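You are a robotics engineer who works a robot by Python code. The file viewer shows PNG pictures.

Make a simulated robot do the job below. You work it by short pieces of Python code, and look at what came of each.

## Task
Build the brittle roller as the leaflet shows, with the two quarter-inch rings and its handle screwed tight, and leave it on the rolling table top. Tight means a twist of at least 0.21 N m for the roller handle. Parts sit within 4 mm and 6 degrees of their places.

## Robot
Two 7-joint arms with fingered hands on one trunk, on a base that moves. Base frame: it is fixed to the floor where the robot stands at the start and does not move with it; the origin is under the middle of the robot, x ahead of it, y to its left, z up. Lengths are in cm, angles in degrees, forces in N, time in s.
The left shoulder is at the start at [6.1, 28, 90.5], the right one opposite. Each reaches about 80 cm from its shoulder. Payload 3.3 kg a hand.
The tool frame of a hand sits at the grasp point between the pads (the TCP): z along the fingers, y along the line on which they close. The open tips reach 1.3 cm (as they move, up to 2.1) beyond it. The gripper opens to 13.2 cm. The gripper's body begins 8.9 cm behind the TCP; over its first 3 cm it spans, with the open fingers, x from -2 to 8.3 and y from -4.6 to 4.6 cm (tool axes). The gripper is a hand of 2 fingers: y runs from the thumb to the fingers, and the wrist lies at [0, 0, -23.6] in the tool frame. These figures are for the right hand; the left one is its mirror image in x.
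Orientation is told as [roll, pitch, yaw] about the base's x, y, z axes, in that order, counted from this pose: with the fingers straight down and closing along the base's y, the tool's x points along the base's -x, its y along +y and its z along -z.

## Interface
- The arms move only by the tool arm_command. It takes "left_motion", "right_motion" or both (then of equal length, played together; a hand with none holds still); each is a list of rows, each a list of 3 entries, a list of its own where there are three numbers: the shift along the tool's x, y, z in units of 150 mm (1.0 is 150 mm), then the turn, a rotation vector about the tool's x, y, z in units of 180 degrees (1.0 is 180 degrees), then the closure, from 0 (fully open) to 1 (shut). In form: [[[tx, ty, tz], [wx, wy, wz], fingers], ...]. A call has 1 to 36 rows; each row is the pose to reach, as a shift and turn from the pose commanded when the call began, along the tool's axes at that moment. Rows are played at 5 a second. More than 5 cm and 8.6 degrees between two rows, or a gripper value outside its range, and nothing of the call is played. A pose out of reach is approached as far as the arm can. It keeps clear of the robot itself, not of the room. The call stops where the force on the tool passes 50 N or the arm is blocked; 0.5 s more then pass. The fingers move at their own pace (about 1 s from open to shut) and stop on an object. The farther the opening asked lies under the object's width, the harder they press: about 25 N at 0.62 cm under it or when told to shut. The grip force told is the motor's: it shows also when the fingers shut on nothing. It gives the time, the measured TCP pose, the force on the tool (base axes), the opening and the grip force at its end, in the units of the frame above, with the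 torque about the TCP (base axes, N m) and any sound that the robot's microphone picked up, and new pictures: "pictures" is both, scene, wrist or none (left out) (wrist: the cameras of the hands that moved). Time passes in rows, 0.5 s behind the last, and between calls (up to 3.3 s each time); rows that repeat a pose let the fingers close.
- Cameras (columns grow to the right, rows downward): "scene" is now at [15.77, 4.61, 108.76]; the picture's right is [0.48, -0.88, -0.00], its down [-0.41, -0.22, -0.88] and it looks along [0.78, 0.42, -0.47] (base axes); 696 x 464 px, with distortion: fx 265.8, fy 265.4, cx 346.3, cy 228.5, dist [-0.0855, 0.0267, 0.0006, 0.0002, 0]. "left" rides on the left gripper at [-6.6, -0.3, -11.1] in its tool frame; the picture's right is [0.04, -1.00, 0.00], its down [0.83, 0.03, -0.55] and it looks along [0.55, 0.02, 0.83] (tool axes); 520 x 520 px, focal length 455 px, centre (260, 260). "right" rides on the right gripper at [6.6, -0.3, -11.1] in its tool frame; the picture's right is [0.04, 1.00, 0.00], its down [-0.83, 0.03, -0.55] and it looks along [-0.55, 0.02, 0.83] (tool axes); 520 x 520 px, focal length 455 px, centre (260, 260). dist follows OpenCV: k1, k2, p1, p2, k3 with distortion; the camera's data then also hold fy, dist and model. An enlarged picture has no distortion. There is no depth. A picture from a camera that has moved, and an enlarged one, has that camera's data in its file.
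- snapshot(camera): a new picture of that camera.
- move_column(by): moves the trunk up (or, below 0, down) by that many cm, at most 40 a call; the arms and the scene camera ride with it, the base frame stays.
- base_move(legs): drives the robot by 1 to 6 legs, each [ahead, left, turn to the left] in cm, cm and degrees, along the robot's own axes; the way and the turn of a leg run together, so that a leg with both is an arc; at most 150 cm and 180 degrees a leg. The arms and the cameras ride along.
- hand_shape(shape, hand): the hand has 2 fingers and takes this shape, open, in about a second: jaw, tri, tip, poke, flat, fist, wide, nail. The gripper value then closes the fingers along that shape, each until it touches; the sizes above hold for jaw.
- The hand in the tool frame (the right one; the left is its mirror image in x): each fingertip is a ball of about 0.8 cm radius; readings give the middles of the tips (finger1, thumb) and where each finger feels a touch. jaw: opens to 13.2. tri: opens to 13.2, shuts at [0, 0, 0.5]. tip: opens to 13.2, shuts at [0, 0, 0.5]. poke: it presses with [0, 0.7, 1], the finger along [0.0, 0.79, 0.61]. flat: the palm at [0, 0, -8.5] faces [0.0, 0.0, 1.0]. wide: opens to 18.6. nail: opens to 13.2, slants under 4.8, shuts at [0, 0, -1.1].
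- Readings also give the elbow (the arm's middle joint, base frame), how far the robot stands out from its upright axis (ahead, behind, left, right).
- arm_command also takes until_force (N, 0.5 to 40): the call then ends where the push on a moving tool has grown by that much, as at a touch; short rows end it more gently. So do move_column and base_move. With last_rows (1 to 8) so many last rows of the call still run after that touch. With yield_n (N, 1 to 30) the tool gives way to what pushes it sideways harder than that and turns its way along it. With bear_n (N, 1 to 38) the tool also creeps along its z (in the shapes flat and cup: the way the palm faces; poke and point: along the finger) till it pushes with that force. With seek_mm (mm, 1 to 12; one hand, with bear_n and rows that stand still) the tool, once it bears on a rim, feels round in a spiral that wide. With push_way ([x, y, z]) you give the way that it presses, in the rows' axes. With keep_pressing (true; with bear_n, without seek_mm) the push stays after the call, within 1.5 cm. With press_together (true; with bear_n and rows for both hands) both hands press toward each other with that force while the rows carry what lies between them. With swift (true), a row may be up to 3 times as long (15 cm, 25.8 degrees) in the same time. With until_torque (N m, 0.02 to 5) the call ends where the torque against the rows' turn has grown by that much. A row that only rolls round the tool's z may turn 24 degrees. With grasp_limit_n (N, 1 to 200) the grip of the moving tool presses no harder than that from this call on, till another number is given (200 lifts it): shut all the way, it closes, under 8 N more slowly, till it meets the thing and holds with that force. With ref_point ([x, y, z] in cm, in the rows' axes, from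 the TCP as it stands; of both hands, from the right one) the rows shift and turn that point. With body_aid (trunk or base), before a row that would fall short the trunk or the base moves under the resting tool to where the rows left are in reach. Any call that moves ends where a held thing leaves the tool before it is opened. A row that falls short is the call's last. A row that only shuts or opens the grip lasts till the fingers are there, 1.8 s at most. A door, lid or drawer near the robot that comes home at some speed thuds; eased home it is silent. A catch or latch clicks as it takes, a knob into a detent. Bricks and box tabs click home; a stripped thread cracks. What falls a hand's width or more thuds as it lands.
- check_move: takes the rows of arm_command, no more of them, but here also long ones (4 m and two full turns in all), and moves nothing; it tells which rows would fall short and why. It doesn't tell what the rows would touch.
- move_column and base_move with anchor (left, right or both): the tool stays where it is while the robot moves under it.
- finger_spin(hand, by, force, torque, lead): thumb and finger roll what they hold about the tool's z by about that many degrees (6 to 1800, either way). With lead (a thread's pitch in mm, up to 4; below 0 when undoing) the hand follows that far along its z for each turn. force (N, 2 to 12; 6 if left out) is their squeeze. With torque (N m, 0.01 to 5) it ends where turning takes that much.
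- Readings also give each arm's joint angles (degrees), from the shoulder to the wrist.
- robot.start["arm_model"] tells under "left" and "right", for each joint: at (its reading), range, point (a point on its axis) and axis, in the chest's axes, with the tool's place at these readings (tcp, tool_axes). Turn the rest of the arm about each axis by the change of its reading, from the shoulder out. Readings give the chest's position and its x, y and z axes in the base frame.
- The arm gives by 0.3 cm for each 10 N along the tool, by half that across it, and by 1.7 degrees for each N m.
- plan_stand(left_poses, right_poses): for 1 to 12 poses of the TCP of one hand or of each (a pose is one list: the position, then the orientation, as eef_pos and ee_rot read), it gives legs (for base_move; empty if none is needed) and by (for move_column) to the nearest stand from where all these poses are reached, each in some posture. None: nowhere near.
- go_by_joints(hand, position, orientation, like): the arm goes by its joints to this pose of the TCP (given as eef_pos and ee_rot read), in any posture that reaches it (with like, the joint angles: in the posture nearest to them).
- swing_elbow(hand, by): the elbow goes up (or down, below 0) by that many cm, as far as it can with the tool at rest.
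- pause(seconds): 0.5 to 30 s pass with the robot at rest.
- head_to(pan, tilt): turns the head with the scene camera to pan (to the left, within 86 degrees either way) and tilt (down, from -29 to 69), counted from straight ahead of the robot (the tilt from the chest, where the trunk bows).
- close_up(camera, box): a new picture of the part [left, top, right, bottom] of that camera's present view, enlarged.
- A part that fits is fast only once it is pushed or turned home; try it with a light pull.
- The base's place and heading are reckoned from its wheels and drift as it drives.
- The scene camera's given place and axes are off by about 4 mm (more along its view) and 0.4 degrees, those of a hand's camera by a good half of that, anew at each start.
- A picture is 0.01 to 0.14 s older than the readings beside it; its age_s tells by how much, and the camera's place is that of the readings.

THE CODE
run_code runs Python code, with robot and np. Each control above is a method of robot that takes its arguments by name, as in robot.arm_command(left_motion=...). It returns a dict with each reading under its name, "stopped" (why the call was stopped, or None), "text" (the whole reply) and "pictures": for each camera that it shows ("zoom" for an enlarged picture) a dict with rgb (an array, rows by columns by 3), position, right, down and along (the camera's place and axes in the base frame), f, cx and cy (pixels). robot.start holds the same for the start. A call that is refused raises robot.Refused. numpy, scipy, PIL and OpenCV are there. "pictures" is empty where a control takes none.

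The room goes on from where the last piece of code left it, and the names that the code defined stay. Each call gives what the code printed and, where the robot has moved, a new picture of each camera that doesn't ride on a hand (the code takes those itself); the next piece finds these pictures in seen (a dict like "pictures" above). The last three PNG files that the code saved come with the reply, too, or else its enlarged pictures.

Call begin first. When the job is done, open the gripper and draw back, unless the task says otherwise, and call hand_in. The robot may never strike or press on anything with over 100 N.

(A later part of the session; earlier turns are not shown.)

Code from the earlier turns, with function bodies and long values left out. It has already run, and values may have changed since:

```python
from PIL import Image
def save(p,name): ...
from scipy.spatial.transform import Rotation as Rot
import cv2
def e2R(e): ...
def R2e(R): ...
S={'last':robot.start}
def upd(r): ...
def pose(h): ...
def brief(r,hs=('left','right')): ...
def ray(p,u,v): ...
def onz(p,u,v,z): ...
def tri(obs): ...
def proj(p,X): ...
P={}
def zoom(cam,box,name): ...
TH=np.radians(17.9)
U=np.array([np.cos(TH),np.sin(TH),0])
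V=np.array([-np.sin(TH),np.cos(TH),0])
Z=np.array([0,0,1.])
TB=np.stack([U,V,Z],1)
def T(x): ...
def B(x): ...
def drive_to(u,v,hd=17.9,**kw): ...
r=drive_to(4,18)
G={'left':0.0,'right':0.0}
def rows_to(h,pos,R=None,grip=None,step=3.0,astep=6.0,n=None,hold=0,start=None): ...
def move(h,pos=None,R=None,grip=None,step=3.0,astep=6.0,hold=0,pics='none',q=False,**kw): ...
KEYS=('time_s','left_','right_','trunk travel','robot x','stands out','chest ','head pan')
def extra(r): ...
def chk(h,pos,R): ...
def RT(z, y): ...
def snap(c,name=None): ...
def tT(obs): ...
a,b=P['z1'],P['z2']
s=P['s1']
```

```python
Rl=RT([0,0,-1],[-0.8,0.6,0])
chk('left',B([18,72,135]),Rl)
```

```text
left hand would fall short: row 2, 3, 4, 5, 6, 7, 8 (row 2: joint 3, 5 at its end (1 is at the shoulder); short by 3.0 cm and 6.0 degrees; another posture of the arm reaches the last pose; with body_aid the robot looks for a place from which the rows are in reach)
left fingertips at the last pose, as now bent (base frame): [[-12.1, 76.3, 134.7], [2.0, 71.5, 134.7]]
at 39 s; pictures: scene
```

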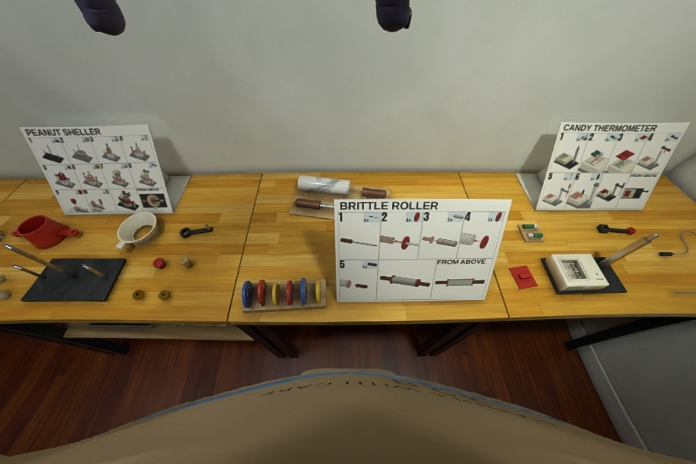

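```python
import time
from scipy.optimize import least_squares
AM=robot.start['arm_model']
def rod(ax,a):
    x,y,z=ax;K=np.array([[0,-z,y],[z,0,-x],[-y,x,0]]);return np.eye(3)+np.sin(a)*K+(1-np.cos(a))*K@K
MD={}
for h in AM:
    m=AM[h]; ax=np.array(m['axis'],float); ax/=np.linalg.norm(ax,axis=1)[:,None]
    MD[h]=dict(at=np.array(m['at']),rng=np.array(m['range']),pt=np.array(m['point']),ax=ax,tcp=np.array(m['tcp']),Rt=np.array(m['tool_axes']).T)
def fk(h,q,full=False):
    m=MD[h];R=np.eye(3);t=np.zeros(3);pts=[];axs=[]
    for i in range(7):
        pts.append(R@m['pt'][i]+t);axs.append(R@m['ax'][i])
        Ri=rod(m['ax'][i],np.radians(q[i]-m['at'][i])); t=t+R@(m['pt'][i]-Ri@m['pt'][i]);R=R@Ri
    p=R@m['tcp']+t;Rt=R@m['Rt']
    return (p,Rt,np.array(pts),np.array(axs)) if full else (p,Rt)
def chest():
    r=S['last'];return np.array(r['chest position']),np.array(r['chest axes']).T
for h in AM:
    c,Rc=chest();p,R=fk(h,S['last'][h+'_joint angles']);print(h,c+Rc@p,pose(h)[0],R2e(Rc@R),S['last'][h+'_ee_rot'])
    p,R,pts,axs=fk(h,np.zeros(7),True);print(p.round(1),R.round(2),pts.round(1),axs.round(2),sep='\n')
print(S['last']['chest axes'])
```

```text
left [ 10.8834728   76.43112287 154.69984649] [ 11.15  76.69 154.4 ] [-0.03529634 -0.15176086 17.72946023] [-0.2, 0.1, 17.6]
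[  1.9  28.  -79.5]
[[-0.  1.  0.]
 [ 1.  0.  0.]
 [ 0.  0. -1.]]
[[  1.6  21.2   0.1]
 [  1.6  27.8   0.1]
 [  1.7  27.9  -8.6]
 [  4.6  27.9 -29. ]
 [  1.8  27.9 -48.8]
 [  1.8  28.  -55.9]
 [  1.9  28.  -61.4]]
[[ 0. -1. -0.]
 [ 1.  0.  0.]
 [-0. -0.  1.]
 [ 0. -1. -0.]
 [ 1.  0.  0.]
 [ 0. -1. -0.]
 [-0. -0.  1.]]
right [ 20.98555436  31.29797155 157.04156355] [ 21.25  31.5  156.97] [ 0.40852169 -5.39760286 17.56220929] [0.4, -5.2, 17.6]
[  2.  -28.  -79.6]
[[-0.  1.  0.]
 [ 1.  0.  0.]
 [ 0.  0. -1.]]
[[  1.6 -21.6   0. ]
 [  1.7 -28.2  -0. ]
 [  1.7 -28.2  -8.7]
 [  4.6 -28.1 -29.1]
 [  1.8 -28.1 -48.9]
 [  1.9 -28.1 -56. ]
 [  1.9 -28.1 -61.5]]
[[ 0. -1. -0.]
 [-1. -0. -0.]
 [ 0.  0. -1.]
 [ 0. -1. -0.]
 [-1. -0. -0.]
 [ 0. -1. -0.]
 [ 0.  0. -1.]]
[[0.9531, 0.3027, -0.0024], [-0.3027, 0.9531, -0.0016], [0.0018, 0.0023, 1.0]]
at 39 s; pictures: none, as the robot has not moved
```

```python
def ik1(h,p,R,q0,it=60):
    m=MD[h];lo,hi=m['rng'][:,0],m['rng'][:,1];q=np.clip(np.array(q0,float),lo,hi)
    for k in range(it):
        pc,Rc,pts,axs=fk(h,q,True)
        e=np.r_[p-pc,20*Rot.from_matrix(R@Rc.T).as_rotvec()]
        if np.linalg.norm(e)<0.05: return q,0.
        J=np.r_[np.cross(axs,pc-pts).T,20*axs.T]
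        free=np.ones(7,bool)
        for _ in range(2):
            Jf=J*free; dq=np.degrees(Jf.T@np.linalg.solve(Jf@Jf.T+1.0*np.eye(6),e))
            bad=((q<=lo+1e-6)&(dq<0))|((q>=hi-1e-6)&(dq>0))
            if not bad.any(): break
            free&=~bad
        s=np.abs(dq).max()
        if s>25:dq*=25/s
        q=np.clip(q+dq,lo,hi)
    return q,float(np.linalg.norm(e))
def margin(h,q):
    r=MD[h]['rng'];return float(np.min(np.minimum(q-r[:,0],r[:,1]-q)))
rng=np.random.default_rng(0)
def stand_chest(u,v,hd,z):
    # hd: heading relative to the table
    tilt=np.interp(z,[72,90.8,120.6,146.5],[19,11.7,1.5,0.14]);dx=np.interp(z,[72,90.8,120.6,146.5],[7,4.6,0.95,0.55])
    Rz=Rot.from_euler('z',hd+17.9,degrees=True).as_matrix()
    return B([u,v,z])+Rz@[dx,0,0],Rz@Rot.from_euler('y',tilt,degrees=True).as_matrix()
def iks(h,pos,R,ch=None,n=25,seeds=()):
    c,Rc=chest() if ch is None else ch
    p=Rc.T@(np.array(pos)-c);Rr=Rc.T@R;out=[];r=MD[h]['rng']
    w=p-23.6*Rr[:,2]
    if np.linalg.norm(w-MD[h]['pt'][1])>56.6: return []
    for q0 in list(seeds)+[r[:,0]+(0.1+0.8*rng.random(7))*(r[:,1]-r[:,0]) for _ in range(n)]:
        q,e=ik1(h,p,Rr,q0,40)
        if e==0:
            _,_,pts,_=fk(h,q,True); out.append((margin(h,q),q,T(c+Rc@pts[3])))
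    out.sort(key=lambda x:-x[0]);return out
def show(s,k=4):
    if not s: print('   none')
    for m,q,e in s[:k]: print('   m%.0f'%m,q.round(0),'elbow',e.round(0))
def gbj(h,pos,R,like=None):
    kw={} if like is None else {'like':[float(x) for x in like]}
    r=upd(robot.go_by_joints(hand=h,position=[float(x) for x in pos],orientation=[float(x) for x in R2e(R)],**kw))
    print(h,'at T',T(pose(h)[0]).round(2),'q',r[h+'_joint angles'],'elbow',T(r[h+'_elbow']).round(1),'stop',r['stopped']);extra(r);return r
t=time.time()
Rl=RT([0,-0.15,-1],[-1,0,0]); print(T(Rl[:,0]))
s=iks('left',B([22,72,135]),Rl);show(s,8);print(time.time()-t)
```

```text
[-2.37802430e-17 -9.88936353e-01  1.48340453e-01]
   m19 [151.  11.  94. 112.  52.  53. -44.] elbow [ 21.  54. 171.]
   m4 [135.  13.  79. 109.  80.  46. -37.] elbow [ 26.  55. 167.]
   m3 [167.  13. 110. 114.  20.  56. -55.] elbow [ 14.  55. 174.]
   m3 [134.  13.  79. 108.  81.  45. -36.] elbow [ 26.  55. 166.]
   m2 [ 24. 131. -24. 108. -82.  45. -86.] elbow [  2.  69. 164.]
   m2 [ 24. 131. -24. 108. -82.  45. -86.] elbow [  2.  69. 164.]
   m0 [170.  14. 114. 114.  13.  57. -57.] elbow [ 13.  55. 174.]
   m0 [170.  14. 114. 114.  13.  57. -57.] elbow [ 13.  55. 174.]
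0.36296916007995605
at 39 s; pictures: none, as the robot has not moved
```

```python
r=gbj('left',B([22,72,135]),Rl,like=s[0][1])
p=snap('left')
```

```text
left at T [ 22.01  71.94 135.1 ] q [150.5, 10.1, 92.4, 112.7, 53.7, 52.6, -44.4] elbow [ 20.7  53.6 171.2] stop None
at 43 s; pictures: scene, left.png
```

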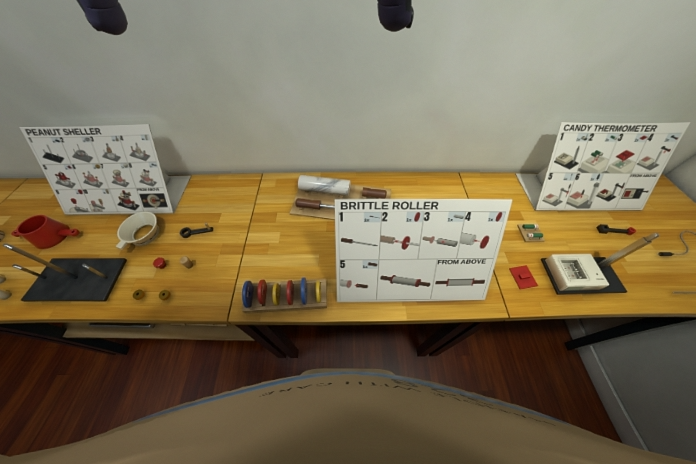

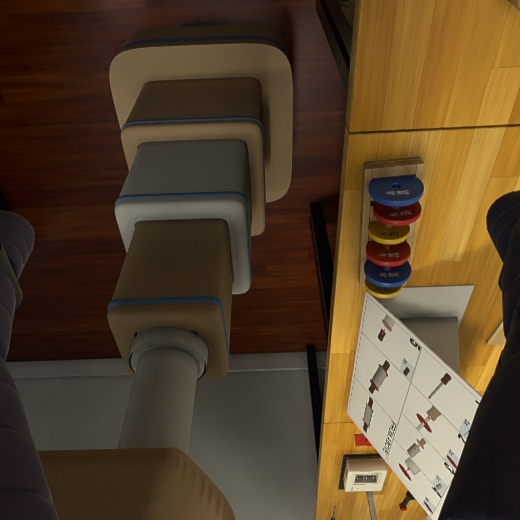

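```python
p=P['left'];P['l1']=p
x,y,h=S['last']['robot x, y, heading'];c=T([x,y,0]);print(c)
for n,(nl,nr,fr) in dict(base=((108,50),(293,46),(290,200)),s1=((121,126),(263,122),(265,235)),s2=((116,203),(250,199),(250,293)),s3=((108,305),(229,302),(228,377))).items():
    zs=np.arange(0,135,0.5);err=[abs((T(onz(p,*nr,z))[1]+T(onz(p,*fr,z))[1])/2-c[1]) for z in zs];z=zs[np.argmin(err)]
    print(n,z,[(T(onz(p,*uv,z))-c).round(1) for uv in (nl,nr,fr)])
print('seamFL',tT([(p,349,132),(P['s1'],227,322)]))
print('leafBL',tT([(p,366,293),(P['s1'],337,301),(P['r1'],243,32)]))
print('leaf foot',tT([(p,474,286),(P['r1'],241,145)]))
print('seamFR',tT([(p,325,423),(P['s1'],508,317)]))
print('rack',tT([(p,424,157),(P['r1'],410,66)]),tT([(p,364,162),(P['r1'],409,16)]))
```

```text
[ 4.3408594  17.73424483  0.        ]
base 21.0 [array([-22. ,  25.1,  21. ]), array([25.9, 24.1, 21. ]), array([ 25.3, -23.9,  21. ])]
s1 48.0 [array([-14.7,  16.9,  48. ]), array([17.5, 16.5, 48. ]), array([ 16.9, -16.4,  48. ])]
s2 73.0 [array([-11.1,  13.1,  73. ]), array([14.5, 12.9, 73. ]), array([ 13.2, -13. ,  73. ])]
s3 97.0 [array([-7.6, 10.4, 97. ]), array([11.3, 10.2, 97. ]), array([  9.4, -10.3,  97. ])]
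seamFL (array([33.38, 50.94, 87.39]), array([0.27, 0.27]))
leafBL (array([39.02, 20.9 , 89.26]), array([0.15, 0.52, 0.49]))
leaf foot (array([58.28, 21.19, 88.85]), array([0.03, 0.03]))
seamFR (array([ 34.29, -27.52,  87.96]), array([0.5, 0.5]))
rack (array([43.25, 48.42, 90.53]), array([0.22, 0.22])) (array([36.02, 46.97, 88.81]), array([0.13, 0.13]))
at 43 s; pictures: none, as the robot has not moved
```

```python
r=drive_to(17,13); extra(r); x,y,h=r['robot x, y, heading'];print(T([x,y,0]),h,r['stands out'])
print(T(pose('right')[0]))
Rr=RT([0.0,0.0,-1],[0,1,0])
for pos in ([62,12,135],[66,8,128]):
    show(iks('right',B(pos),Rr,seeds=[r['right_joint angles']]),3)
    chk('right',B(pos),Rr)
```

```text
[17.04978497 13.41920014  0.        ] 17.6 [29.5, 30.7, 65.2, 34.3]
[ 42.49435887  18.86210922 156.91      ]
   none
right hand would fall short: row 3, 4, 5, 6, 7, 8 (row 3: the arm would meet the robot's body; short by 3.6 cm and 1.0 degrees; no clear posture reaches the last pose from here; it does with the base 10.0 cm ahead and 0.0 to the left; it does with the tool turned by [14.0, 5.0, 0.0] degrees about the base axes; with body_aid the robot looks for a place from which the rows are in reach)
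right fingertips at the last pose, as now bent (base frame): [[52.9, 37.2, 134.6], [57.5, 23.2, 134.6]]
   none
right hand would fall short: row 2, 3, 4, 5, 6, 7, 8 (row 2: the arm would meet the robot's body; short by 1.2 cm and 0.0 degrees; the last pose is in reach with the trunk moved by -5.0 cm; with body_aid the robot looks for a place from which the rows are in reach)
right fingertips at the last pose, as now bent (base frame): [[57.9, 34.7, 127.6], [62.5, 20.6, 127.6]]
at 46 s; pictures: scene
```

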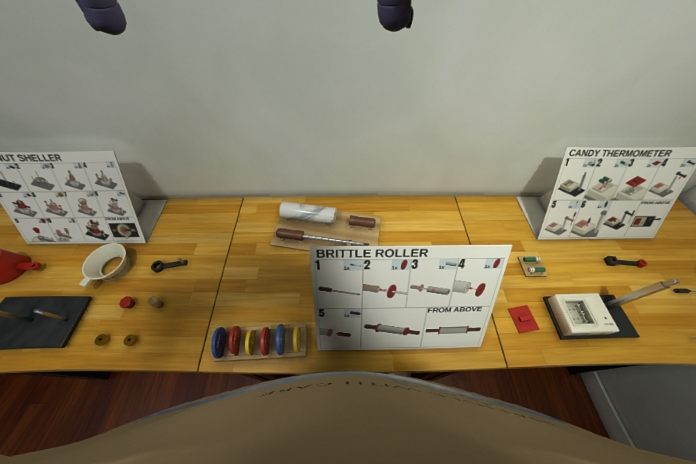

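```python
P['s2']=seen['scene']
r=upd(robot.base_move(legs=[[0,0,-55]])); extra(r); x,y,h=r['robot x, y, heading'];print(T([x,y,0]),h,r['stands out'])
r=upd(robot.head_to(pan=65,tilt=45))
print(T(pose('left')[0]),T(pose('left')[1].T).round(2))
p=snap('left')
```

```text
[17.10557854 13.20151441  0.        ] -37.3 [29.5, 30.2, 65.2, 34.3]
[ 71.39487805  30.12450645 135.06      ] [[-0.81 -0.57  0.15]
 [-0.57  0.82 -0.  ]
 [-0.13 -0.09 -0.99]]
at 50 s; pictures: scene, left.png
```

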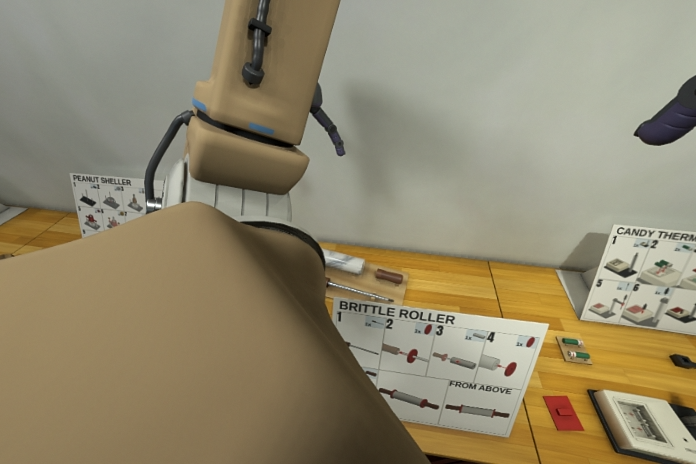

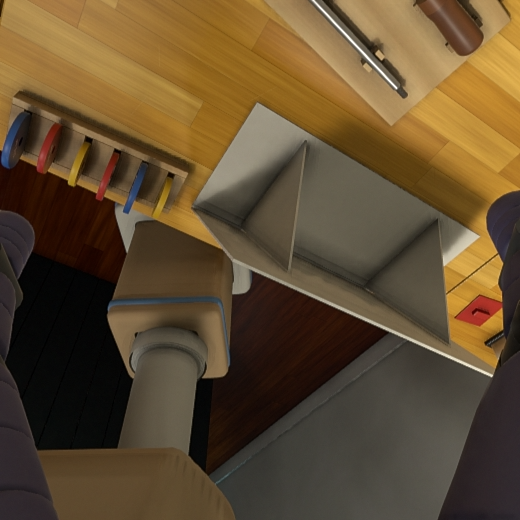

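```python
P['l2']=P['left']
def Rlean(lean,yaw=0,fw=0):
    # left hand, y=+u, camera to -v; lean: wrist toward -v; fw: fingers toward wall; yaw about z
    R=RT([0,np.sin(np.radians(lean)),-np.cos(np.radians(lean))],[1,0,0])
    return Rot.from_rotvec(Z*yaw,degrees=True).as_matrix()@Rot.from_rotvec(-V*fw,degrees=True).as_matrix()@R
print(T(Rlean(0,0,20).T).round(2))
q0=S['last']['left_joint angles']
for zc in (146,136,128):
  ch=stand_chest(17.1,13.2,-55.2,zc);print('--',zc)
  for n,pos,R in [('axle',[75,30,91],Rlean(18,-8)),('barrel',[83,26,92],Rlean(18,-8)),('barrel fw',[83,26,92],Rlean(18,-8,15)),('handle',[81,6,91],Rlean(30,-8)),('handle fw',[81,6,91],Rlean(30,-8,15)),('view',[76,15,115],Rlean(-15,-8,10))]:
    print(n);show(iks('left',B(pos),R,ch,seeds=[q0]),2)
```

```text
[[-0.    1.    0.  ]
 [ 0.94 -0.    0.34]
 [ 0.34  0.   -0.94]]
-- 146
axle
   m26 [ -0.  16.  21.  75.  45. -89. -21.] elbow [ 50.  30. 118.]
   m26 [ -3.  20.  36.  77. -39. -89.  49.] elbow [ 51.  33. 119.]
barrel
   m35 [ 21.  22.  22.  49.  37. -80. -18.] elbow [ 58.  24. 122.]
   m32 [ 15.  30.  23.  52. -25. -83.  39.] elbow [ 59.  29. 123.]
barrel fw
   m42 [  1.  35.  12.  69. -37. -73.  71.] elbow [ 57.  35. 123.]
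   m40 [ -0.  31.  16.  71. -28. -75.  60.] elbow [ 56.  34. 122.]
handle
   none
handle fw
   none
view
   m14 [ 78.  92. -84. 116. -67.  -6. 158.] elbow [ 66.  43. 146.]
   m13 [ 65.  92. -71. 116. -67.  -6. 159.] elbow [ 66.  43. 146.]
-- 136
axle
   m23 [  71.    3.  108.   96.   61.   -9. -138.] elbow [ 60.   7. 126.]
   m23 [  83.    8.  124.   99.   43.   -2. -147.] elbow [ 63.   8. 131.]
barrel
   m26 [  83.   15.  121.   73.   47.   14. -135.] elbow [ 65.  11. 131.]
   m9 [  11.   27.   26.   79.    5. -106.    9.] elbow [ 57.  29. 112.]
barrel fw
   m27 [  81.    4.  120.   92.   38.   -9. -132.] elbow [ 61.   6. 130.]
   m22 [  85.    6.  125.   93.   32.   -7. -136.] elbow [ 62.   7. 132.]
handle
   m21 [ 53.  17. -15.  23.  -5. -94.  45.] elbow [ 61.  12. 121.]
   m21 [ 53.  16. -15.  23.  -3. -94.  43.] elbow [ 61.  12. 121.]
handle fw
   m22 [ 48.  21. -20.  35. -56. -93. 103.] elbow [ 62.  15. 120.]
   m18 [ 70.   2. 101.  20.  66.  35. -64.] elbow [ 60.   7. 125.]
view
   m7 [ 17. 102.  -7. 119. -75.   9. 165.] elbow [ 65.  43. 142.]
   m5 [ 129.    5.  106.  119.   67.   11. -167.] elbow [ 59.  11. 153.]
-- 128
axle
   m16 [  93.    5.  113.  110.   51.    2. -156.] elbow [ 62.   6. 128.]
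   m5 [-44. 113.   3. 109. -61.  -1. 167.] elbow [ 69.  34. 134.]
barrel
   m30 [  94.   11.  112.   85.   54.   16. -142.] elbow [ 64.   9. 128.]
   m16 [  86.    9.  100.   81.   68.    9. -134.] elbow [ 64.   8. 125.]
barrel fw
   m24 [  92.    1.  111.  103.   46.   -6. -142.] elbow [ 61.   5. 127.]
   m15 [  74.   -2.   90.  100.   69.  -15. -132.] elbow [ 59.   5. 120.]
handle
   m12 [ 87.   8. 135.  32.  55.  63. -98.] elbow [ 63.   7. 124.]
   m11 [ 85.  11. 136.  26.  60.  66. -92.] elbow [ 63.   8. 123.]
handle fw
   m9 [  88.  -14.  116.   65.   44.   36. -100.] elbow [ 54.   1. 125.]
   m9 [ 83. -14. 103.  60.  58.  31. -90.] elbow [ 54.   1. 123.]
view
   m12 [ 139.    0.   99.  115.   71.   25. -160.] elbow [ 55.  12. 149.]
   m6 [ 13. 114.   4. 115. -76.  23. 166.] elbow [ 63.  42. 140.]
at 50 s; pictures: none, as the robot has not moved
```

```python
def Rdown(h,az,tilt=0):
    # camera looks toward azimuth az (table frame); tilt>0 turns fingers toward az
    a=np.radians(az);f=np.array([np.cos(a),np.sin(a),0]);t=np.radians(tilt)
    z=np.sin(t)*f-np.cos(t)*Z; x=np.cos(t)*f+np.sin(t)*Z
    if h=='right': x=-x
    return RT(z,np.cross(z,x))
def ok(h,pos,R,n=8):
    r=robot.check_move(**{h+'_motion':rows_to(h,pos,R,n=n)}); t=r['text'].split('\n')[0]
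    if 'fall short' in t and 'would fall short' in t: print(t); return False
    return True
def info(h):
    r=S['last'];print('   q',r[h+'_joint angles'],'elbow',T(r[h+'_elbow']).round(1),'chest z',r['chest position'][2])
pos,R=B([72,30,118]),Rdown('left',-55,-10)
print(robot.check_move(left_motion=rows_to('left',pos,R,n=8))['text'])
if ok('left',pos,R):
    move('left',pos,R);info('left');snap('left','v1')
pos,R=B([72,24,118]),Rdown('left',0,-10)
if ok('left',pos,R):
    move('left',pos,R);info('left');snap('left','v2')
```

```text
every row is in reach
left fingertips at the last pose, as now bent (base frame): [[54.9, 44.8, 117.4], [63.9, 56.7, 117.5]]
left at T [ 72.25  29.83 117.89] err [ 0.25 -0.17 -0.11] aerr 0.3 F [ 0.1 -0.3  0.2] w 13.2 gf 0.0 stop None
   > left joints allow a turn about the tool's z of: [220.0, -130.0]
   q [128.1, 16.6, 117.9, 119.2, 32.2, 21.9, 44.8] elbow [ 63.   15.  162.4] chest z 146.58
left at T [ 72.07  24.03 118.13] err [0.07 0.03 0.13] aerr 0.4 F [-0.   0.3  0.7] w 13.2 gf 0.1 stop None
   > left joints allow a turn about the tool's z of: [290.0, -70.0]
   q [135.1, 21.2, 127.5, 114.8, 27.5, 29.3, 103.4] elbow [ 62.8  18.3 164.2] chest z 146.64
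at 57 s; pictures: scene, v1.png, v2.png
```

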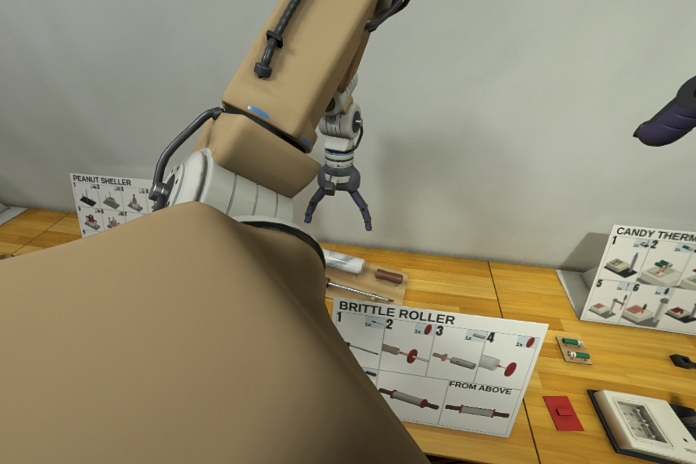

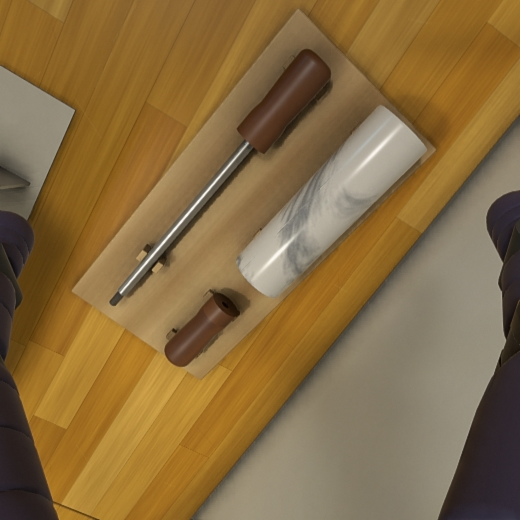

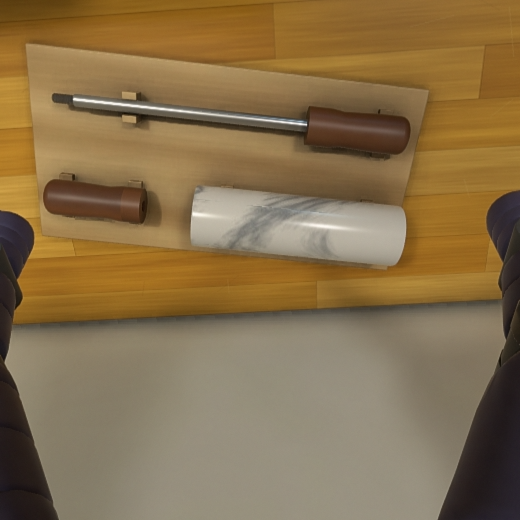

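```python
zoom('left',[35,70,175,240],'v2a'); zoom('left',[180,80,420,280],'v2b')
pos,R=B([76,36,110]),Rdown('left',-85,8)
if ok('left',pos,R):
    move('left',pos,R);info('left');snap('left','v3')
```

```text
left at T [ 75.78  36.1  109.94] err [-0.22  0.1  -0.06] aerr 0.3 F [ 1.2  0.  -0.2] w 13.2 gf 0.0 stop None
   > left joints allow a turn about the tool's z of: [180.0, -190.0]
   q [120.6, 46.2, 114.0, 104.1, 48.3, 9.9, 1.4] elbow [ 69.5  27.1 154.7] chest z 146.38
at 60 s; pictures: scene, v2a.png, v2b.png, v3.png
```

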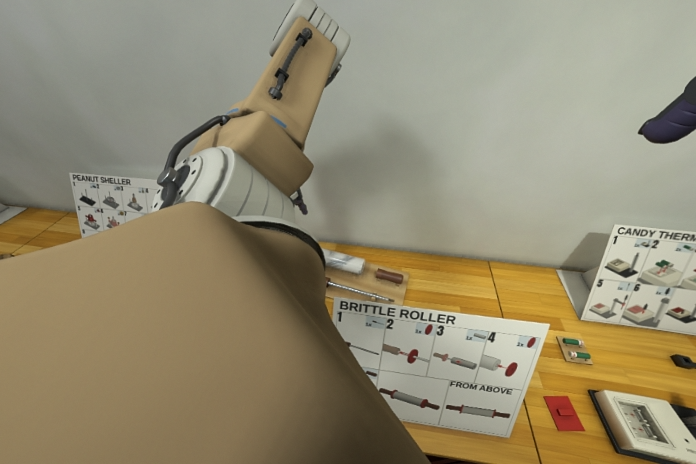

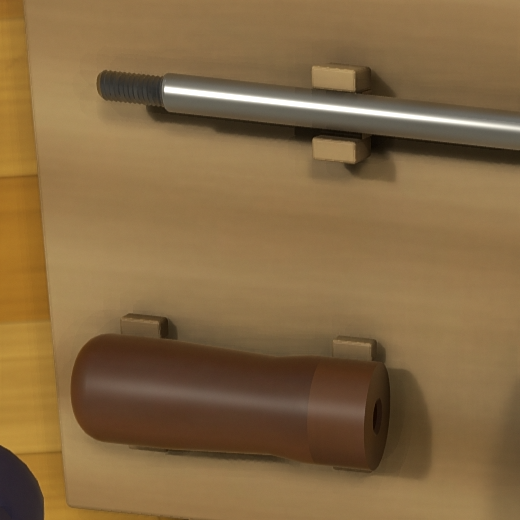

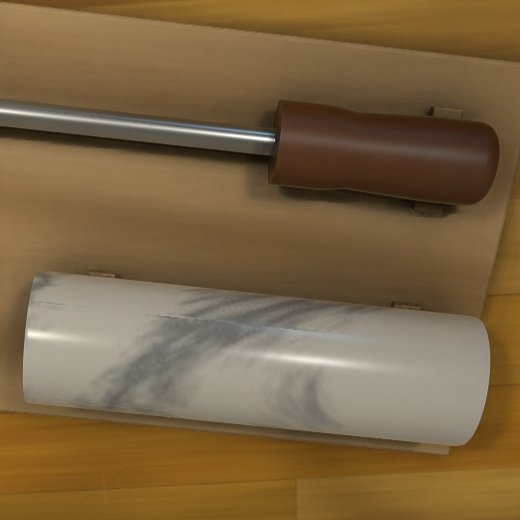

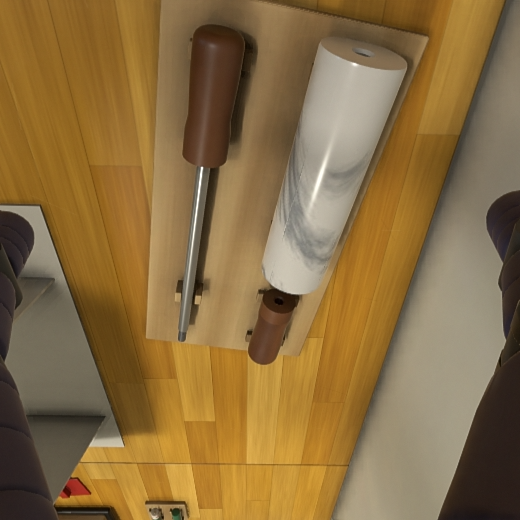

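```python
zoom('left',[305,20,425,110],'v3a'); zoom('left',[160,260,320,380],'v3b')
v1,v2,v3=P['v1'],P['v2'],P['v3'];a,b=P['v2a'],P['v2b']
print('trayNR',tT([(v1,72,291),(v2,26,43),(v3,146,336)]))
print('trayNL',tT([(v1,299,9),(v2,429,90)]))
print('trayFR',tT([(v1,201,378),(a,66,505),(v3,298,356)]))
print('trayFL',tT([(v1,436,149),(v3,427,37)]))
print('leaf foot',tT([(v1,75,110),(v3,40,205)]))
print('tip',tT([(v1,112,302),(a,98,85),(v3,182,338)]))
print('shoulder',tT([(v1,121,291),(a,163,91)]))
print('hole h',tT([(v1,225,306),(a,378,417),(v3,279,301)]))
print('axJ',tT([(v1,248,143),(b,273,142)]))
print('axEnd',tT([(v1,319,57),(b,498,165),(v3,219,35)]))
print('hEnd',tT([(v1,174,359),(a,73,387)]))
print('wall',T(onz(v2,260,312,87.5)),T(onz(v3,350,465,87.5)))
```

```text
trayNR (array([64.96,  5.04, 88.84]), array([0.11, 0.05, 0.06]))
trayNL (array([70.05, 38.42, 89.04]), array([0.07, 0.07]))
trayFR (array([81.53,  2.66, 89.1 ]), array([0.12, 0.07, 0.06]))
trayFL (array([86.62, 36.  , 88.84]), array([0.03, 0.03]))
leaf foot (array([57.96, 21.43, 88.24]), array([0.03, 0.03]))
tip (array([69.11,  7.04, 90.49]), array([0.09, 0.06, 0.03]))
shoulder (array([69.33,  8.72, 90.49]), array([0.05, 0.05]))
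hole h (array([78.62, 13.19, 90.84]), array([0.12, 0.08, 0.05]))
axJ (array([72.12, 27.78, 91.58]), array([0.01, 0.01]))
axEnd (array([73.37, 36.32, 91.49]), array([0.11, 0.06, 0.11]))
hEnd (array([77.56,  4.13, 90.03]), array([0.04, 0.04]))
wall [91.80697512 23.14416924 87.5       ] [ 92.98671367 -27.81752409  87.5       ]
at 60 s; pictures: v3a.png, v3b.png
```

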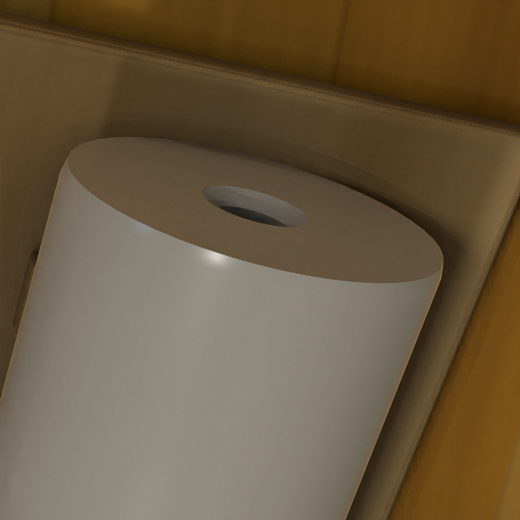

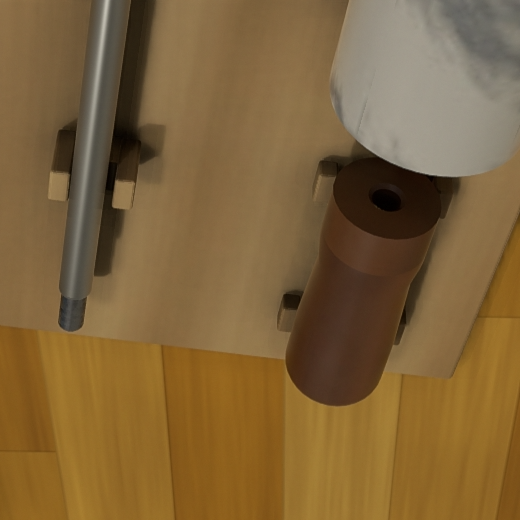

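```python
def fitcyl(obs,A,Bp,r0,fixr=False):
    # A,Bp: two base points on the axis (initial); returns points, radius
    A=np.array(A,float);Bp=np.array(Bp,float);a=(Bp-A)/np.linalg.norm(Bp-A)
    e1=np.cross(a,[0.3,0.5,0.8]);e1/=np.linalg.norm(e1);e2=np.cross(a,e1)
    rs=[ray(p,*uv) for p,uvs in obs for uv in uvs]
    def un(x): return A+x[0]*e1+x[1]*e2,Bp+x[2]*e1+x[3]*e2,(r0 if fixr else x[4])
    def f(x):
        a1,b1,r=un(x);ax=(b1-a1)/np.linalg.norm(b1-a1);o=[]
        for c,d in rs:
            n=np.cross(ax,d);n/=np.linalg.norm(n);o.append(abs(n@(a1-c))-r)
        return o
    s=least_squares(f,[0,0,0,0,r0]);a1,b1,r=un(s.x);print('cyl',T(a1).round(2),T(b1).round(2),'r',round(r,3),'res',np.abs(s.fun).max().round(3));return a1,b1,r
def onaxis(A,Bp,p,u,v):
    o,d=ray(p,u,v);a=(Bp-A)/np.linalg.norm(Bp-A);t=np.linalg.lstsq(np.stack([a,-d],1),o-A,rcond=None)[0];return A+a*t[0]
def circ(c,ax,r,n=72):
    ax=np.array(ax,float)/np.linalg.norm(ax);e1=np.cross(ax,[0.3,0.5,0.8]);e1/=np.linalg.norm(e1);e2=np.cross(ax,e1);t=np.linspace(0,2*np.pi,n)
    return c+r*(np.cos(t)[:,None]*e1+np.sin(t)[:,None]*e2)
def overlay(p,curves,name,col=(0,255,0)):
    im=np.ascontiguousarray(p['rgb'].copy())
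    for c in curves:
        q=np.atleast_2d(proj(p,c))
        if len(q)==1: cv2.drawMarker(im,tuple(int(round(x)) for x in q[0]),col,cv2.MARKER_CROSS,9,1)
        else: cv2.polylines(im,[np.round(q*16).astype(np.int32)],False,col,1,cv2.LINE_AA,4)
    Image.fromarray(im).save(name+'.png')
v3a,v3b=P['v3a'],P['v3b']
bA,bB,br=fitcyl([(v1,[(379,106),(238,256),(425,155),(275,296)]),(b,[(40,272),(470,315),(35,402),(460,445)]),(v3a,[(65,170),(0,415),(442,275),(347,518)]),(v3,[(262,265),(320,283)])],B([80,17,92]),B([83,35,92]),2.5)
bL=onaxis(bA,bB,v3a,255,207);bR=onaxis(bA,bB,b,33,337);print(T(bL),T(bR),np.linalg.norm(bL-bR))
rA,rB,rr=fitcyl([(a,[(167,74),(518,112),(165,110),(518,149)]),(b,[(272,130),(272,156)]),(v3b,[(90,2),(129,5),(60,288),(89,292)]),(v3,[(197,169),(210,169)])],B([69.3,8.7,91]),B([72.1,27.8,91]),0.5)
rt=onaxis(rA,rB,a,100,85);rs_=onaxis(rA,rB,a,165,91);rj=onaxis(rA,rB,b,274,142);re_=onaxis(rA,rB,b,494,164);print(T(rt),T(rs_),T(rj),T(re_),[np.linalg.norm(rt-x).round(2) for x in (rs_,rj,re_)])
hA,hB,hr=fitcyl([(a,[(372,361),(368,470),(110,334),(105,441)]),(v3b,[(333,190),(441,205),(287,350),(385,372)])],B([77.5,5,91]),B([78.6,13,91]),1.55)
hO=onaxis(hA,hB,a,378,417);hE=onaxis(hA,hB,a,80,387);print(T(hO),T(hE),np.linalg.norm(hO-hE))
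cur=[circ(bL,bB-bA,br),circ(bR,bB-bA,br),circ(rt,rB-rA,0.4),circ(rs_,rB-rA,rr),circ(rj,rB-rA,hr),circ(re_,rB-rA,hr*.7),circ(hO,hB-hA,hr),circ(hO,hB-hA,0.5),circ(hE,hB-hA,hr*.7)]
overlay(v1,cur,'o1');overlay(b,cur,'o2');overlay(v3b,cur,'o3')
```

```text
cyl [79.52 17.08 90.68] [81.95 35.18 91.96] r 2.672 res 0.118
[82.03209381 35.82264548 92.00538381] [79.62209662 17.80770005 90.73423576] 18.219828824748912
cyl [69.35  8.69 90.76] [72.25 27.78 90.89] r 0.469 res 0.052
[69.12196983  7.15457997 90.74641294] [69.37999767  8.85852122 90.75846467] [72.25871327 27.86872689 90.89292117] [73.5464172 36.3723514 90.9530661] [np.float64(1.72), np.float64(20.95), np.float64(29.55)]
cyl [77.75  4.97 89.5 ] [78.93 12.96 89.56] r 1.629 res 0.073
[78.92185179 12.92501893 89.56327584] [77.62669286  4.09832276 89.49178499] 8.921497231617247
at 60 s; pictures: o1.png, o2.png, o3.png
```

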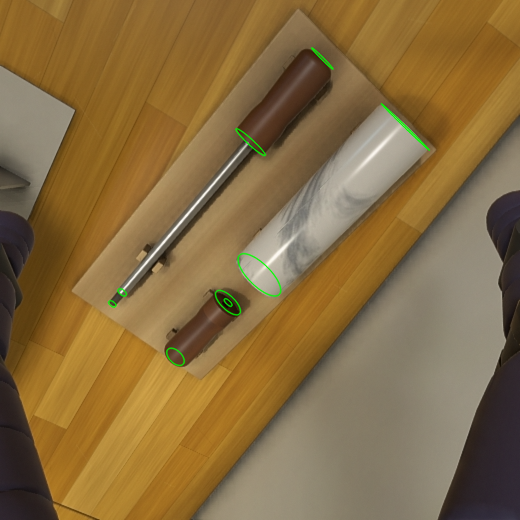

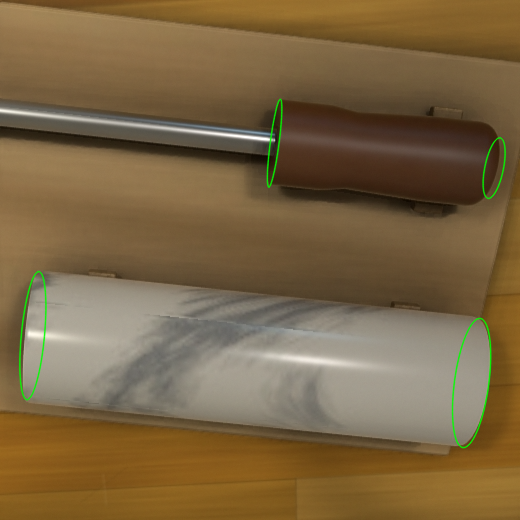

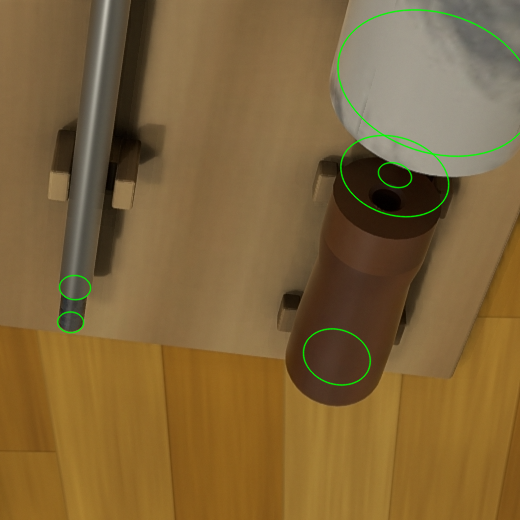

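```python
TZ=88.1
bR=onz(b,33,337,92.0);bL2=onz(b,470,382,92.0);print('barrel',T(bL),T(bL2),T(bR),np.linalg.norm(bL-bR))
hO=onz(a,378,417,90.85);hE=onz(a,80,387,90.85);print('handle',T(hO),T(hE),np.linalg.norm(hO-hE))
def Rside(h,az,slant,camup=True):
    a_=np.radians(az);f=np.array([np.cos(a_),np.sin(a_),0]);t=np.radians(slant)
    z=np.cos(t)*f-np.sin(t)*Z; up=np.sin(t)*f+np.cos(t)*Z
    x=up if camup else -up
    if h=='left': x=-x
    return RT(z,np.cross(z,x))
for zc in (136,):
  ch=stand_chest(17.1,13.2,-55.2,zc);print('--',zc)
  for pos in ([56,46,94],[60,36,94]):
    for az in (-90,-45,0,45,75):
      print(pos,az);show(iks('left',B(pos),Rside('left',az,35),ch,n=30),3)
```

```text
barrel [82.03209381 35.82264548 92.00538381] [82.00360761 35.82565468 92.        ] [79.28850664 18.00124244 92.        ] 18.03135340952896
handle [78.58762461 13.27515655 90.85      ] [77.31497121  4.76048251 90.85      ] 8.609257850868952
-- 136
[56, 46, 94] -90
   m2 [-64.  49.  15.  41. -77.  76.  44.] elbow [ 51.  53. 126.]
   m2 [-64.  49.  15.  41. -77.  76.  45.] elbow [ 51.  53. 126.]
   m2 [-64.  49.  15.  41. -77.  76.  45.] elbow [ 51.  53. 126.]
[56, 46, 94] -45
   m7 [-59.  -4.  79.  80. -76.  27.  85.] elbow [ 28.  48. 121.]
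   m3 [-63.  -3.  72.  82. -68.  31.  89.] elbow [ 27.  49. 122.]
   m1 [-65.  -3.  69.  83. -65.  33.  90.] elbow [ 27.  49. 123.]
[56, 46, 94] 0
   none
[56, 46, 94] 45
   m8 [-53. -15.   5. 128.  76. -28. 109.] elbow [ 23.  40. 117.]
   m0 [-52. -23.  13. 128.  66. -26. 108.] elbow [ 21.  37. 117.]
[56, 46, 94] 75
   m1 [ 59. -22. 145. 127.   0. -15.  67.] elbow [ 46.   4. 120.]
   m1 [ 58. -22. 145. 127.   1. -15.  67.] elbow [ 46.   4. 119.]
   m0 [ 59. -21. 147. 127.  -1. -15.  67.] elbow [ 47.   4. 120.]
[60, 36, 94] -90
   m4 [-62.  32.  52.  75. -77.  36.  74.] elbow [ 44.  53. 124.]
   m4 [-62.  73. -53.  76.  74.  38. 156.] elbow [ 59.  50. 130.]
   m4 [-53.  74. -66.  74.  80.  34. 159.] elbow [ 59.  49. 129.]
[60, 36, 94] -45
   m4 [-42. -13.  88. 104. -80.   6.  97.] elbow [ 27.  41. 115.]
   m3 [-63.  -8.  59. 108. -48.  17. 107.] elbow [ 25.  47. 122.]
   m1 [-65.  -6.  55. 109. -43.  18. 108.] elbow [ 26.  48. 123.]
[60, 36, 94] 0
   m1 [-62.  28. -32. 125.  83. -17. 123.] elbow [ 39.  53. 122.]
   m0 [-62.  28. -32. 125.  84. -17. 123.] elbow [ 39.  53. 122.]
   m0 [-66.  21. -23. 126.  73. -16. 122.] elbow [ 35.  53. 123.]
[60, 36, 94] 45
   m0 [-29. -23.   7. 126.  84. -20.  85.] elbow [ 26.  30. 111.]
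   m0 [-29. -23.   7. 126.  84. -20.  85.] elbow [ 26.  30. 111.]
   m0 [-29. -23.   7. 126.  84. -20.  85.] elbow [ 26.  30. 111.]
[60, 36, 94] 75
   m2 [  74.   31. -145.  115.  -82.   -6.   41.] elbow [ 66.  15. 126.]
   m0 [  73.   32. -143.  115.  -84.   -6.   41.] elbow [ 66.  16. 126.]
   m0 [  75.   30. -147.  115.  -80.   -5.   41.] elbow [ 66.  15. 127.]
at 60 s; pictures: none, as the robot has not moved
```

```python
for hd in (0,25):
  ch=stand_chest(17.1,13.2,hd,136);print('-- hd',hd)
  for pos,sl in (([54,46,97],20),([54,36,94],35)):
    for az in (-40,-10,20):
      print(pos,az);show(iks('left',B(pos),Rside('left',az,sl),ch,n=30),2)
print('==== stand2')
for zc in (126,134):
  ch=stand_chest(4,64,0,zc);print('-- z',zc)
  for az in (-50,-25):
    print('L',az);show(iks('left',B([43,58,94]),Rside('left',az,15),ch,n=30),2)
  for pos in ([43,58,136],[43,58,123],[43,58,112],[54,46,103],[54,36,94]):
    print('R',pos);show(iks('right',B(pos),Rdown('right',30),ch,n=30),3)
```

```text
-- hd 0
[54, 46, 97] -40
   m40 [-21.  63. -23. 100.   0.  21. 132.] elbow [ 17.  66. 122.]
   m34 [-10.  69. -43.  99.  14.  20. 138.] elbow [ 19.  68. 124.]
[54, 46, 97] -10
   m29 [  2.  62. -76. 113.  55. -15. 132.] elbow [ 21.  66. 120.]
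   m29 [-30.  46. -24. 115.  24. -10. 122.] elbow [ 11.  61. 117.]
[54, 46, 97] 20
   m29 [-22.  16. -33. 115.  55. -19.  92.] elbow [ 11.  48. 109.]
   m28 [-24.  13. -29. 116.  51. -18.  91.] elbow [ 10.  46. 109.]
[54, 36, 94] -40
   m32 [-16.  28.   3. 112. -46. -20. 117.] elbow [ 15.  55. 111.]
   m31 [-15.  38.  -8. 113. -34. -17. 122.] elbow [ 16.  59. 113.]
[54, 36, 94] -10
   m24 [ 10.  47. -78. 120.  50. -43. 119.] elbow [ 24.  61. 115.]
   m24 [ -5.  42. -56. 120.  39. -41. 113.] elbow [ 19.  59. 113.]
[54, 36, 94] 20
   m16 [-18.  -7. -34. 112.  60. -28.  70.] elbow [ 12.  36. 108.]
   m15 [-19.  -8. -32. 112.  58. -27.  70.] elbow [ 12.  35. 108.]
-- hd 25
[54, 46, 97] -40
   m45 [ 30.  36. -43.  72. -39.  20. 117.] elbow [ 13.  59. 116.]
   m44 [ 29.  36. -42.  72. -40.  20. 115.] elbow [ 13.  59. 115.]
[54, 46, 97] -10
   m46 [  7.  32. -38.  98.  -5. -12. 121.] elbow [  6.  54. 111.]
   m45 [ 14.  38. -52.  98.   4. -12. 127.] elbow [  7.  57. 113.]
[54, 46, 97] 20
   m37 [  5.  14. -54.  98.  45. -28. 100.] elbow [  9.  46. 108.]
   m36 [  3.  13. -51.  98.  43. -27.  98.] elbow [  8.  45. 107.]
[54, 36, 94] -40
   m39 [ 25.  25. -40.  86. -45. -14. 120.] elbow [ 15.  55. 112.]
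   m39 [ 37.  33. -64.  89. -29.  -8. 133.] elbow [ 16.  59. 116.]
[54, 36, 94] -10
   m42 [  9.  20. -47. 102.  -3. -40. 115.] elbow [ 10.  49. 109.]
   m42 [ 12.  22. -51. 102.  -2. -40. 118.] elbow [ 10.  50. 109.]
[54, 36, 94] 20
   m21 [  69.   -2. -120.   92.  -57.  -78.  -95.] elbow [ 33.  47. 124.]
   m18 [  70.   -5. -123.   91.  -62.  -75.  -86.] elbow [ 34.  46. 125.]
==== stand2
-- z 126
L -50
   m37 [  45.   24. -102.  107.   32.  -30.  132.] elbow [ 25. 101. 106.]
   m37 [ 29.  23. -80. 107.  17. -27. 121.] elbow [ 20. 101. 102.]
L -25
   m22 [  4.  -1. -69. 102.  47. -26.  81.] elbow [ 9. 89. 97.]
   m22 [ 17.   3. -86. 100.  62. -33.  91.] elbow [15. 91. 98.]
R [43, 58, 136]
   m2 [ 146.  -12. -145.   35.   29.  113.  123.] elbow [ 25.  43. 148.]
   m0 [ 148.  -12. -147.   37.   25.  111.  118.] elbow [ 24.  44. 148.]
R [43, 58, 123]
   m8 [ 148.  -15. -132.   65.  -65.   74.   43.] elbow [ 23.  45. 148.]
   m4 [ 155.  -13. -143.   75.  -24.   75.   74.] elbow [ 21.  44. 150.]
   m1 [ 145.  -18. -131.   55.  -83.   73.   27.] elbow [ 24.  47. 147.]
R [43, 58, 112]
   m16 [ 132.   -5. -116.   80.  -68.   45.   55.] elbow [ 29.  41. 144.]
   m16 [ 132.   -5. -116.   80.  -68.   45.   55.] elbow [ 29.  41. 144.]
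   m9 [ 129.   -5. -111.   78.  -75.   42.   51.] elbow [ 30.  41. 143.]
R [54, 46, 103]
   m14 [ 114.    1. -130.   56.  -70.   40.   24.] elbow [ 34.  37. 136.]
   m10 [ 112.    1. -125.   53.  -74.   37.   21.] elbow [ 34.  37. 135.]
   m8 [ 111.    1. -124.   52.  -76.   36.   19.] elbow [ 34.  37. 135.]
R [54, 36, 94]
   m6 [103. -17. 127.  61.  65.  26. 104.] elbow [ 35.  42. 130.]
   m3 [  95.   18. -106.   51.  -81.   12.    4.] elbow [ 35.  29. 127.]
   m1 [110. -13. 146.  68.  46.  35.  91.] elbow [ 34.  41. 133.]
-- z 134
L -50
   m41 [ 19.  18. -73.  90.  15. -11. 116.] elbow [ 16.  98. 107.]
   m41 [ 18.  18. -71.  90.  13. -10. 115.] elbow [ 16.  98. 107.]
L -25
   m22 [  3.  -1. -69.  83.  43. -13.  96.] elbow [  9.  89. 105.]
   m19 [  26.    2. -105.   78.   65.  -32.  119.] elbow [ 18.  90. 107.]
R [43, 58, 136]
   m4 [ 136.   -9. -143.   43.   74.  110.  167.] elbow [ 28.  42. 153.]
   m1 [ 153.  -20. -146.   57.  -53.   90.   46.] elbow [ 21.  47. 157.]
   m0 [ 153.  -21. -147.   56.  -54.   90.   45.] elbow [ 21.  47. 157.]
R [43, 58, 123]
   m16 [ 137.   -7. -120.   77.  -66.   52.   53.] elbow [ 27.  42. 154.]
   m11 [ 146.  -10. -136.   84.  -35.   59.   71.] elbow [ 24.  43. 156.]
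   m0 [ 130.   -6. -108.   71.  -84.   44.   43.] elbow [ 29.  42. 151.]
R [43, 58, 112]
   m16 [ 127.   -7. -127.   88.  -49.   38.   67.] elbow [ 30.  41. 150.]
   m6 [ 114.   -2. -105.   81.  -78.   25.   53.] elbow [ 33.  40. 145.]
   m1 [ 110.   -2. -100.   79.  -83.   21.   51.] elbow [ 34.  40. 143.]
R [54, 46, 103]
   m14 [ 101.    2. -122.   51.  -70.   27.   21.] elbow [ 35.  37. 138.]
   m5 [  97.    2. -112.   45.  -79.   19.   13.] elbow [ 36.  37. 136.]
   m5 [  96.    2. -111.   44.  -79.   19.   13.] elbow [ 36.  37. 136.]
R [54, 36, 94]
   m20 [  91.   14. -127.   51.  -60.   23.   13.] elbow [ 35.  31. 132.]
   m13 [  85.   14. -110.   42.  -71.   12.    1.] elbow [ 35.  31. 130.]
   m11 [  47.    0.   16.   52.  -57. -104.  -75.] elbow [ 29.  35. 116.]
at 60 s; pictures: none, as the robot has not moved
```

```python
pos,R=B([72,30,132]),Rdown('left',-60,0)
if ok('left',pos,R): move('left',pos,R);info('left')
r=upd(robot.base_move(legs=[[0,0,80]])); extra(r); x,y,h=r['robot x, y, heading'];print(T([x,y,0]),h-17.9,r['stands out'])
GW=[]
for g in (0.2,0.4,0.5,0.6,0.7,0.8,0.9,0.5):
    r=move('left',grip=g,hold=2,q=True);print(g,r['left_grip_width'],r['left_fingertips']);GW.append((g,r['left_grip_width']))
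print(T(pose('left')[0]))
r=upd(robot.head_to(pan=0,tilt=45))
```

```text
left at T [ 71.88  30.16 132.07] err [-0.12  0.16  0.07] aerr 0.4 F [-0.3  0.5  0.3] w 13.2 gf 0.1 stop None
   > left joints allow a turn about the tool's z of: [210.0, -140.0]
   q [142.4, 5.0, 91.1, 122.2, 51.6, 38.2, 35.1] elbow [ 55.7  16.  169.4] chest z 146.46
[17.45678274 13.18265665  0.        ] 24.9 [29.5, 30.0, 63.0, 34.3]
0.2 10.44 [[0.02, 6.02, 0.47], [0.03, -6.16, 0.53]]
0.4 7.87 [[0.01, 4.76, 0.49], [-0.06, -4.8, 0.54]]
0.5 6.53 [[0.0, 4.11, 0.49], [0.03, -4.11, 0.38]]
0.6 5.13 [[-0.03, 3.38, 0.54], [-0.03, -3.49, 0.53]]
0.7 3.92 [[0.03, 2.69, 0.51], [0.04, -2.93, 0.36]]
0.8 2.59 [[0.04, 2.05, 0.49], [0.04, -2.11, 0.48]]
0.9 1.17 [[-0.04, 1.39, 0.45], [-0.03, -1.48, 0.47]]
0.5 6.52 [[0.12, 3.97, 0.56], [-0.07, -4.04, 0.42]]
[  9.74509559  69.92977272 132.04      ]
at 80 s; pictures: scene
```

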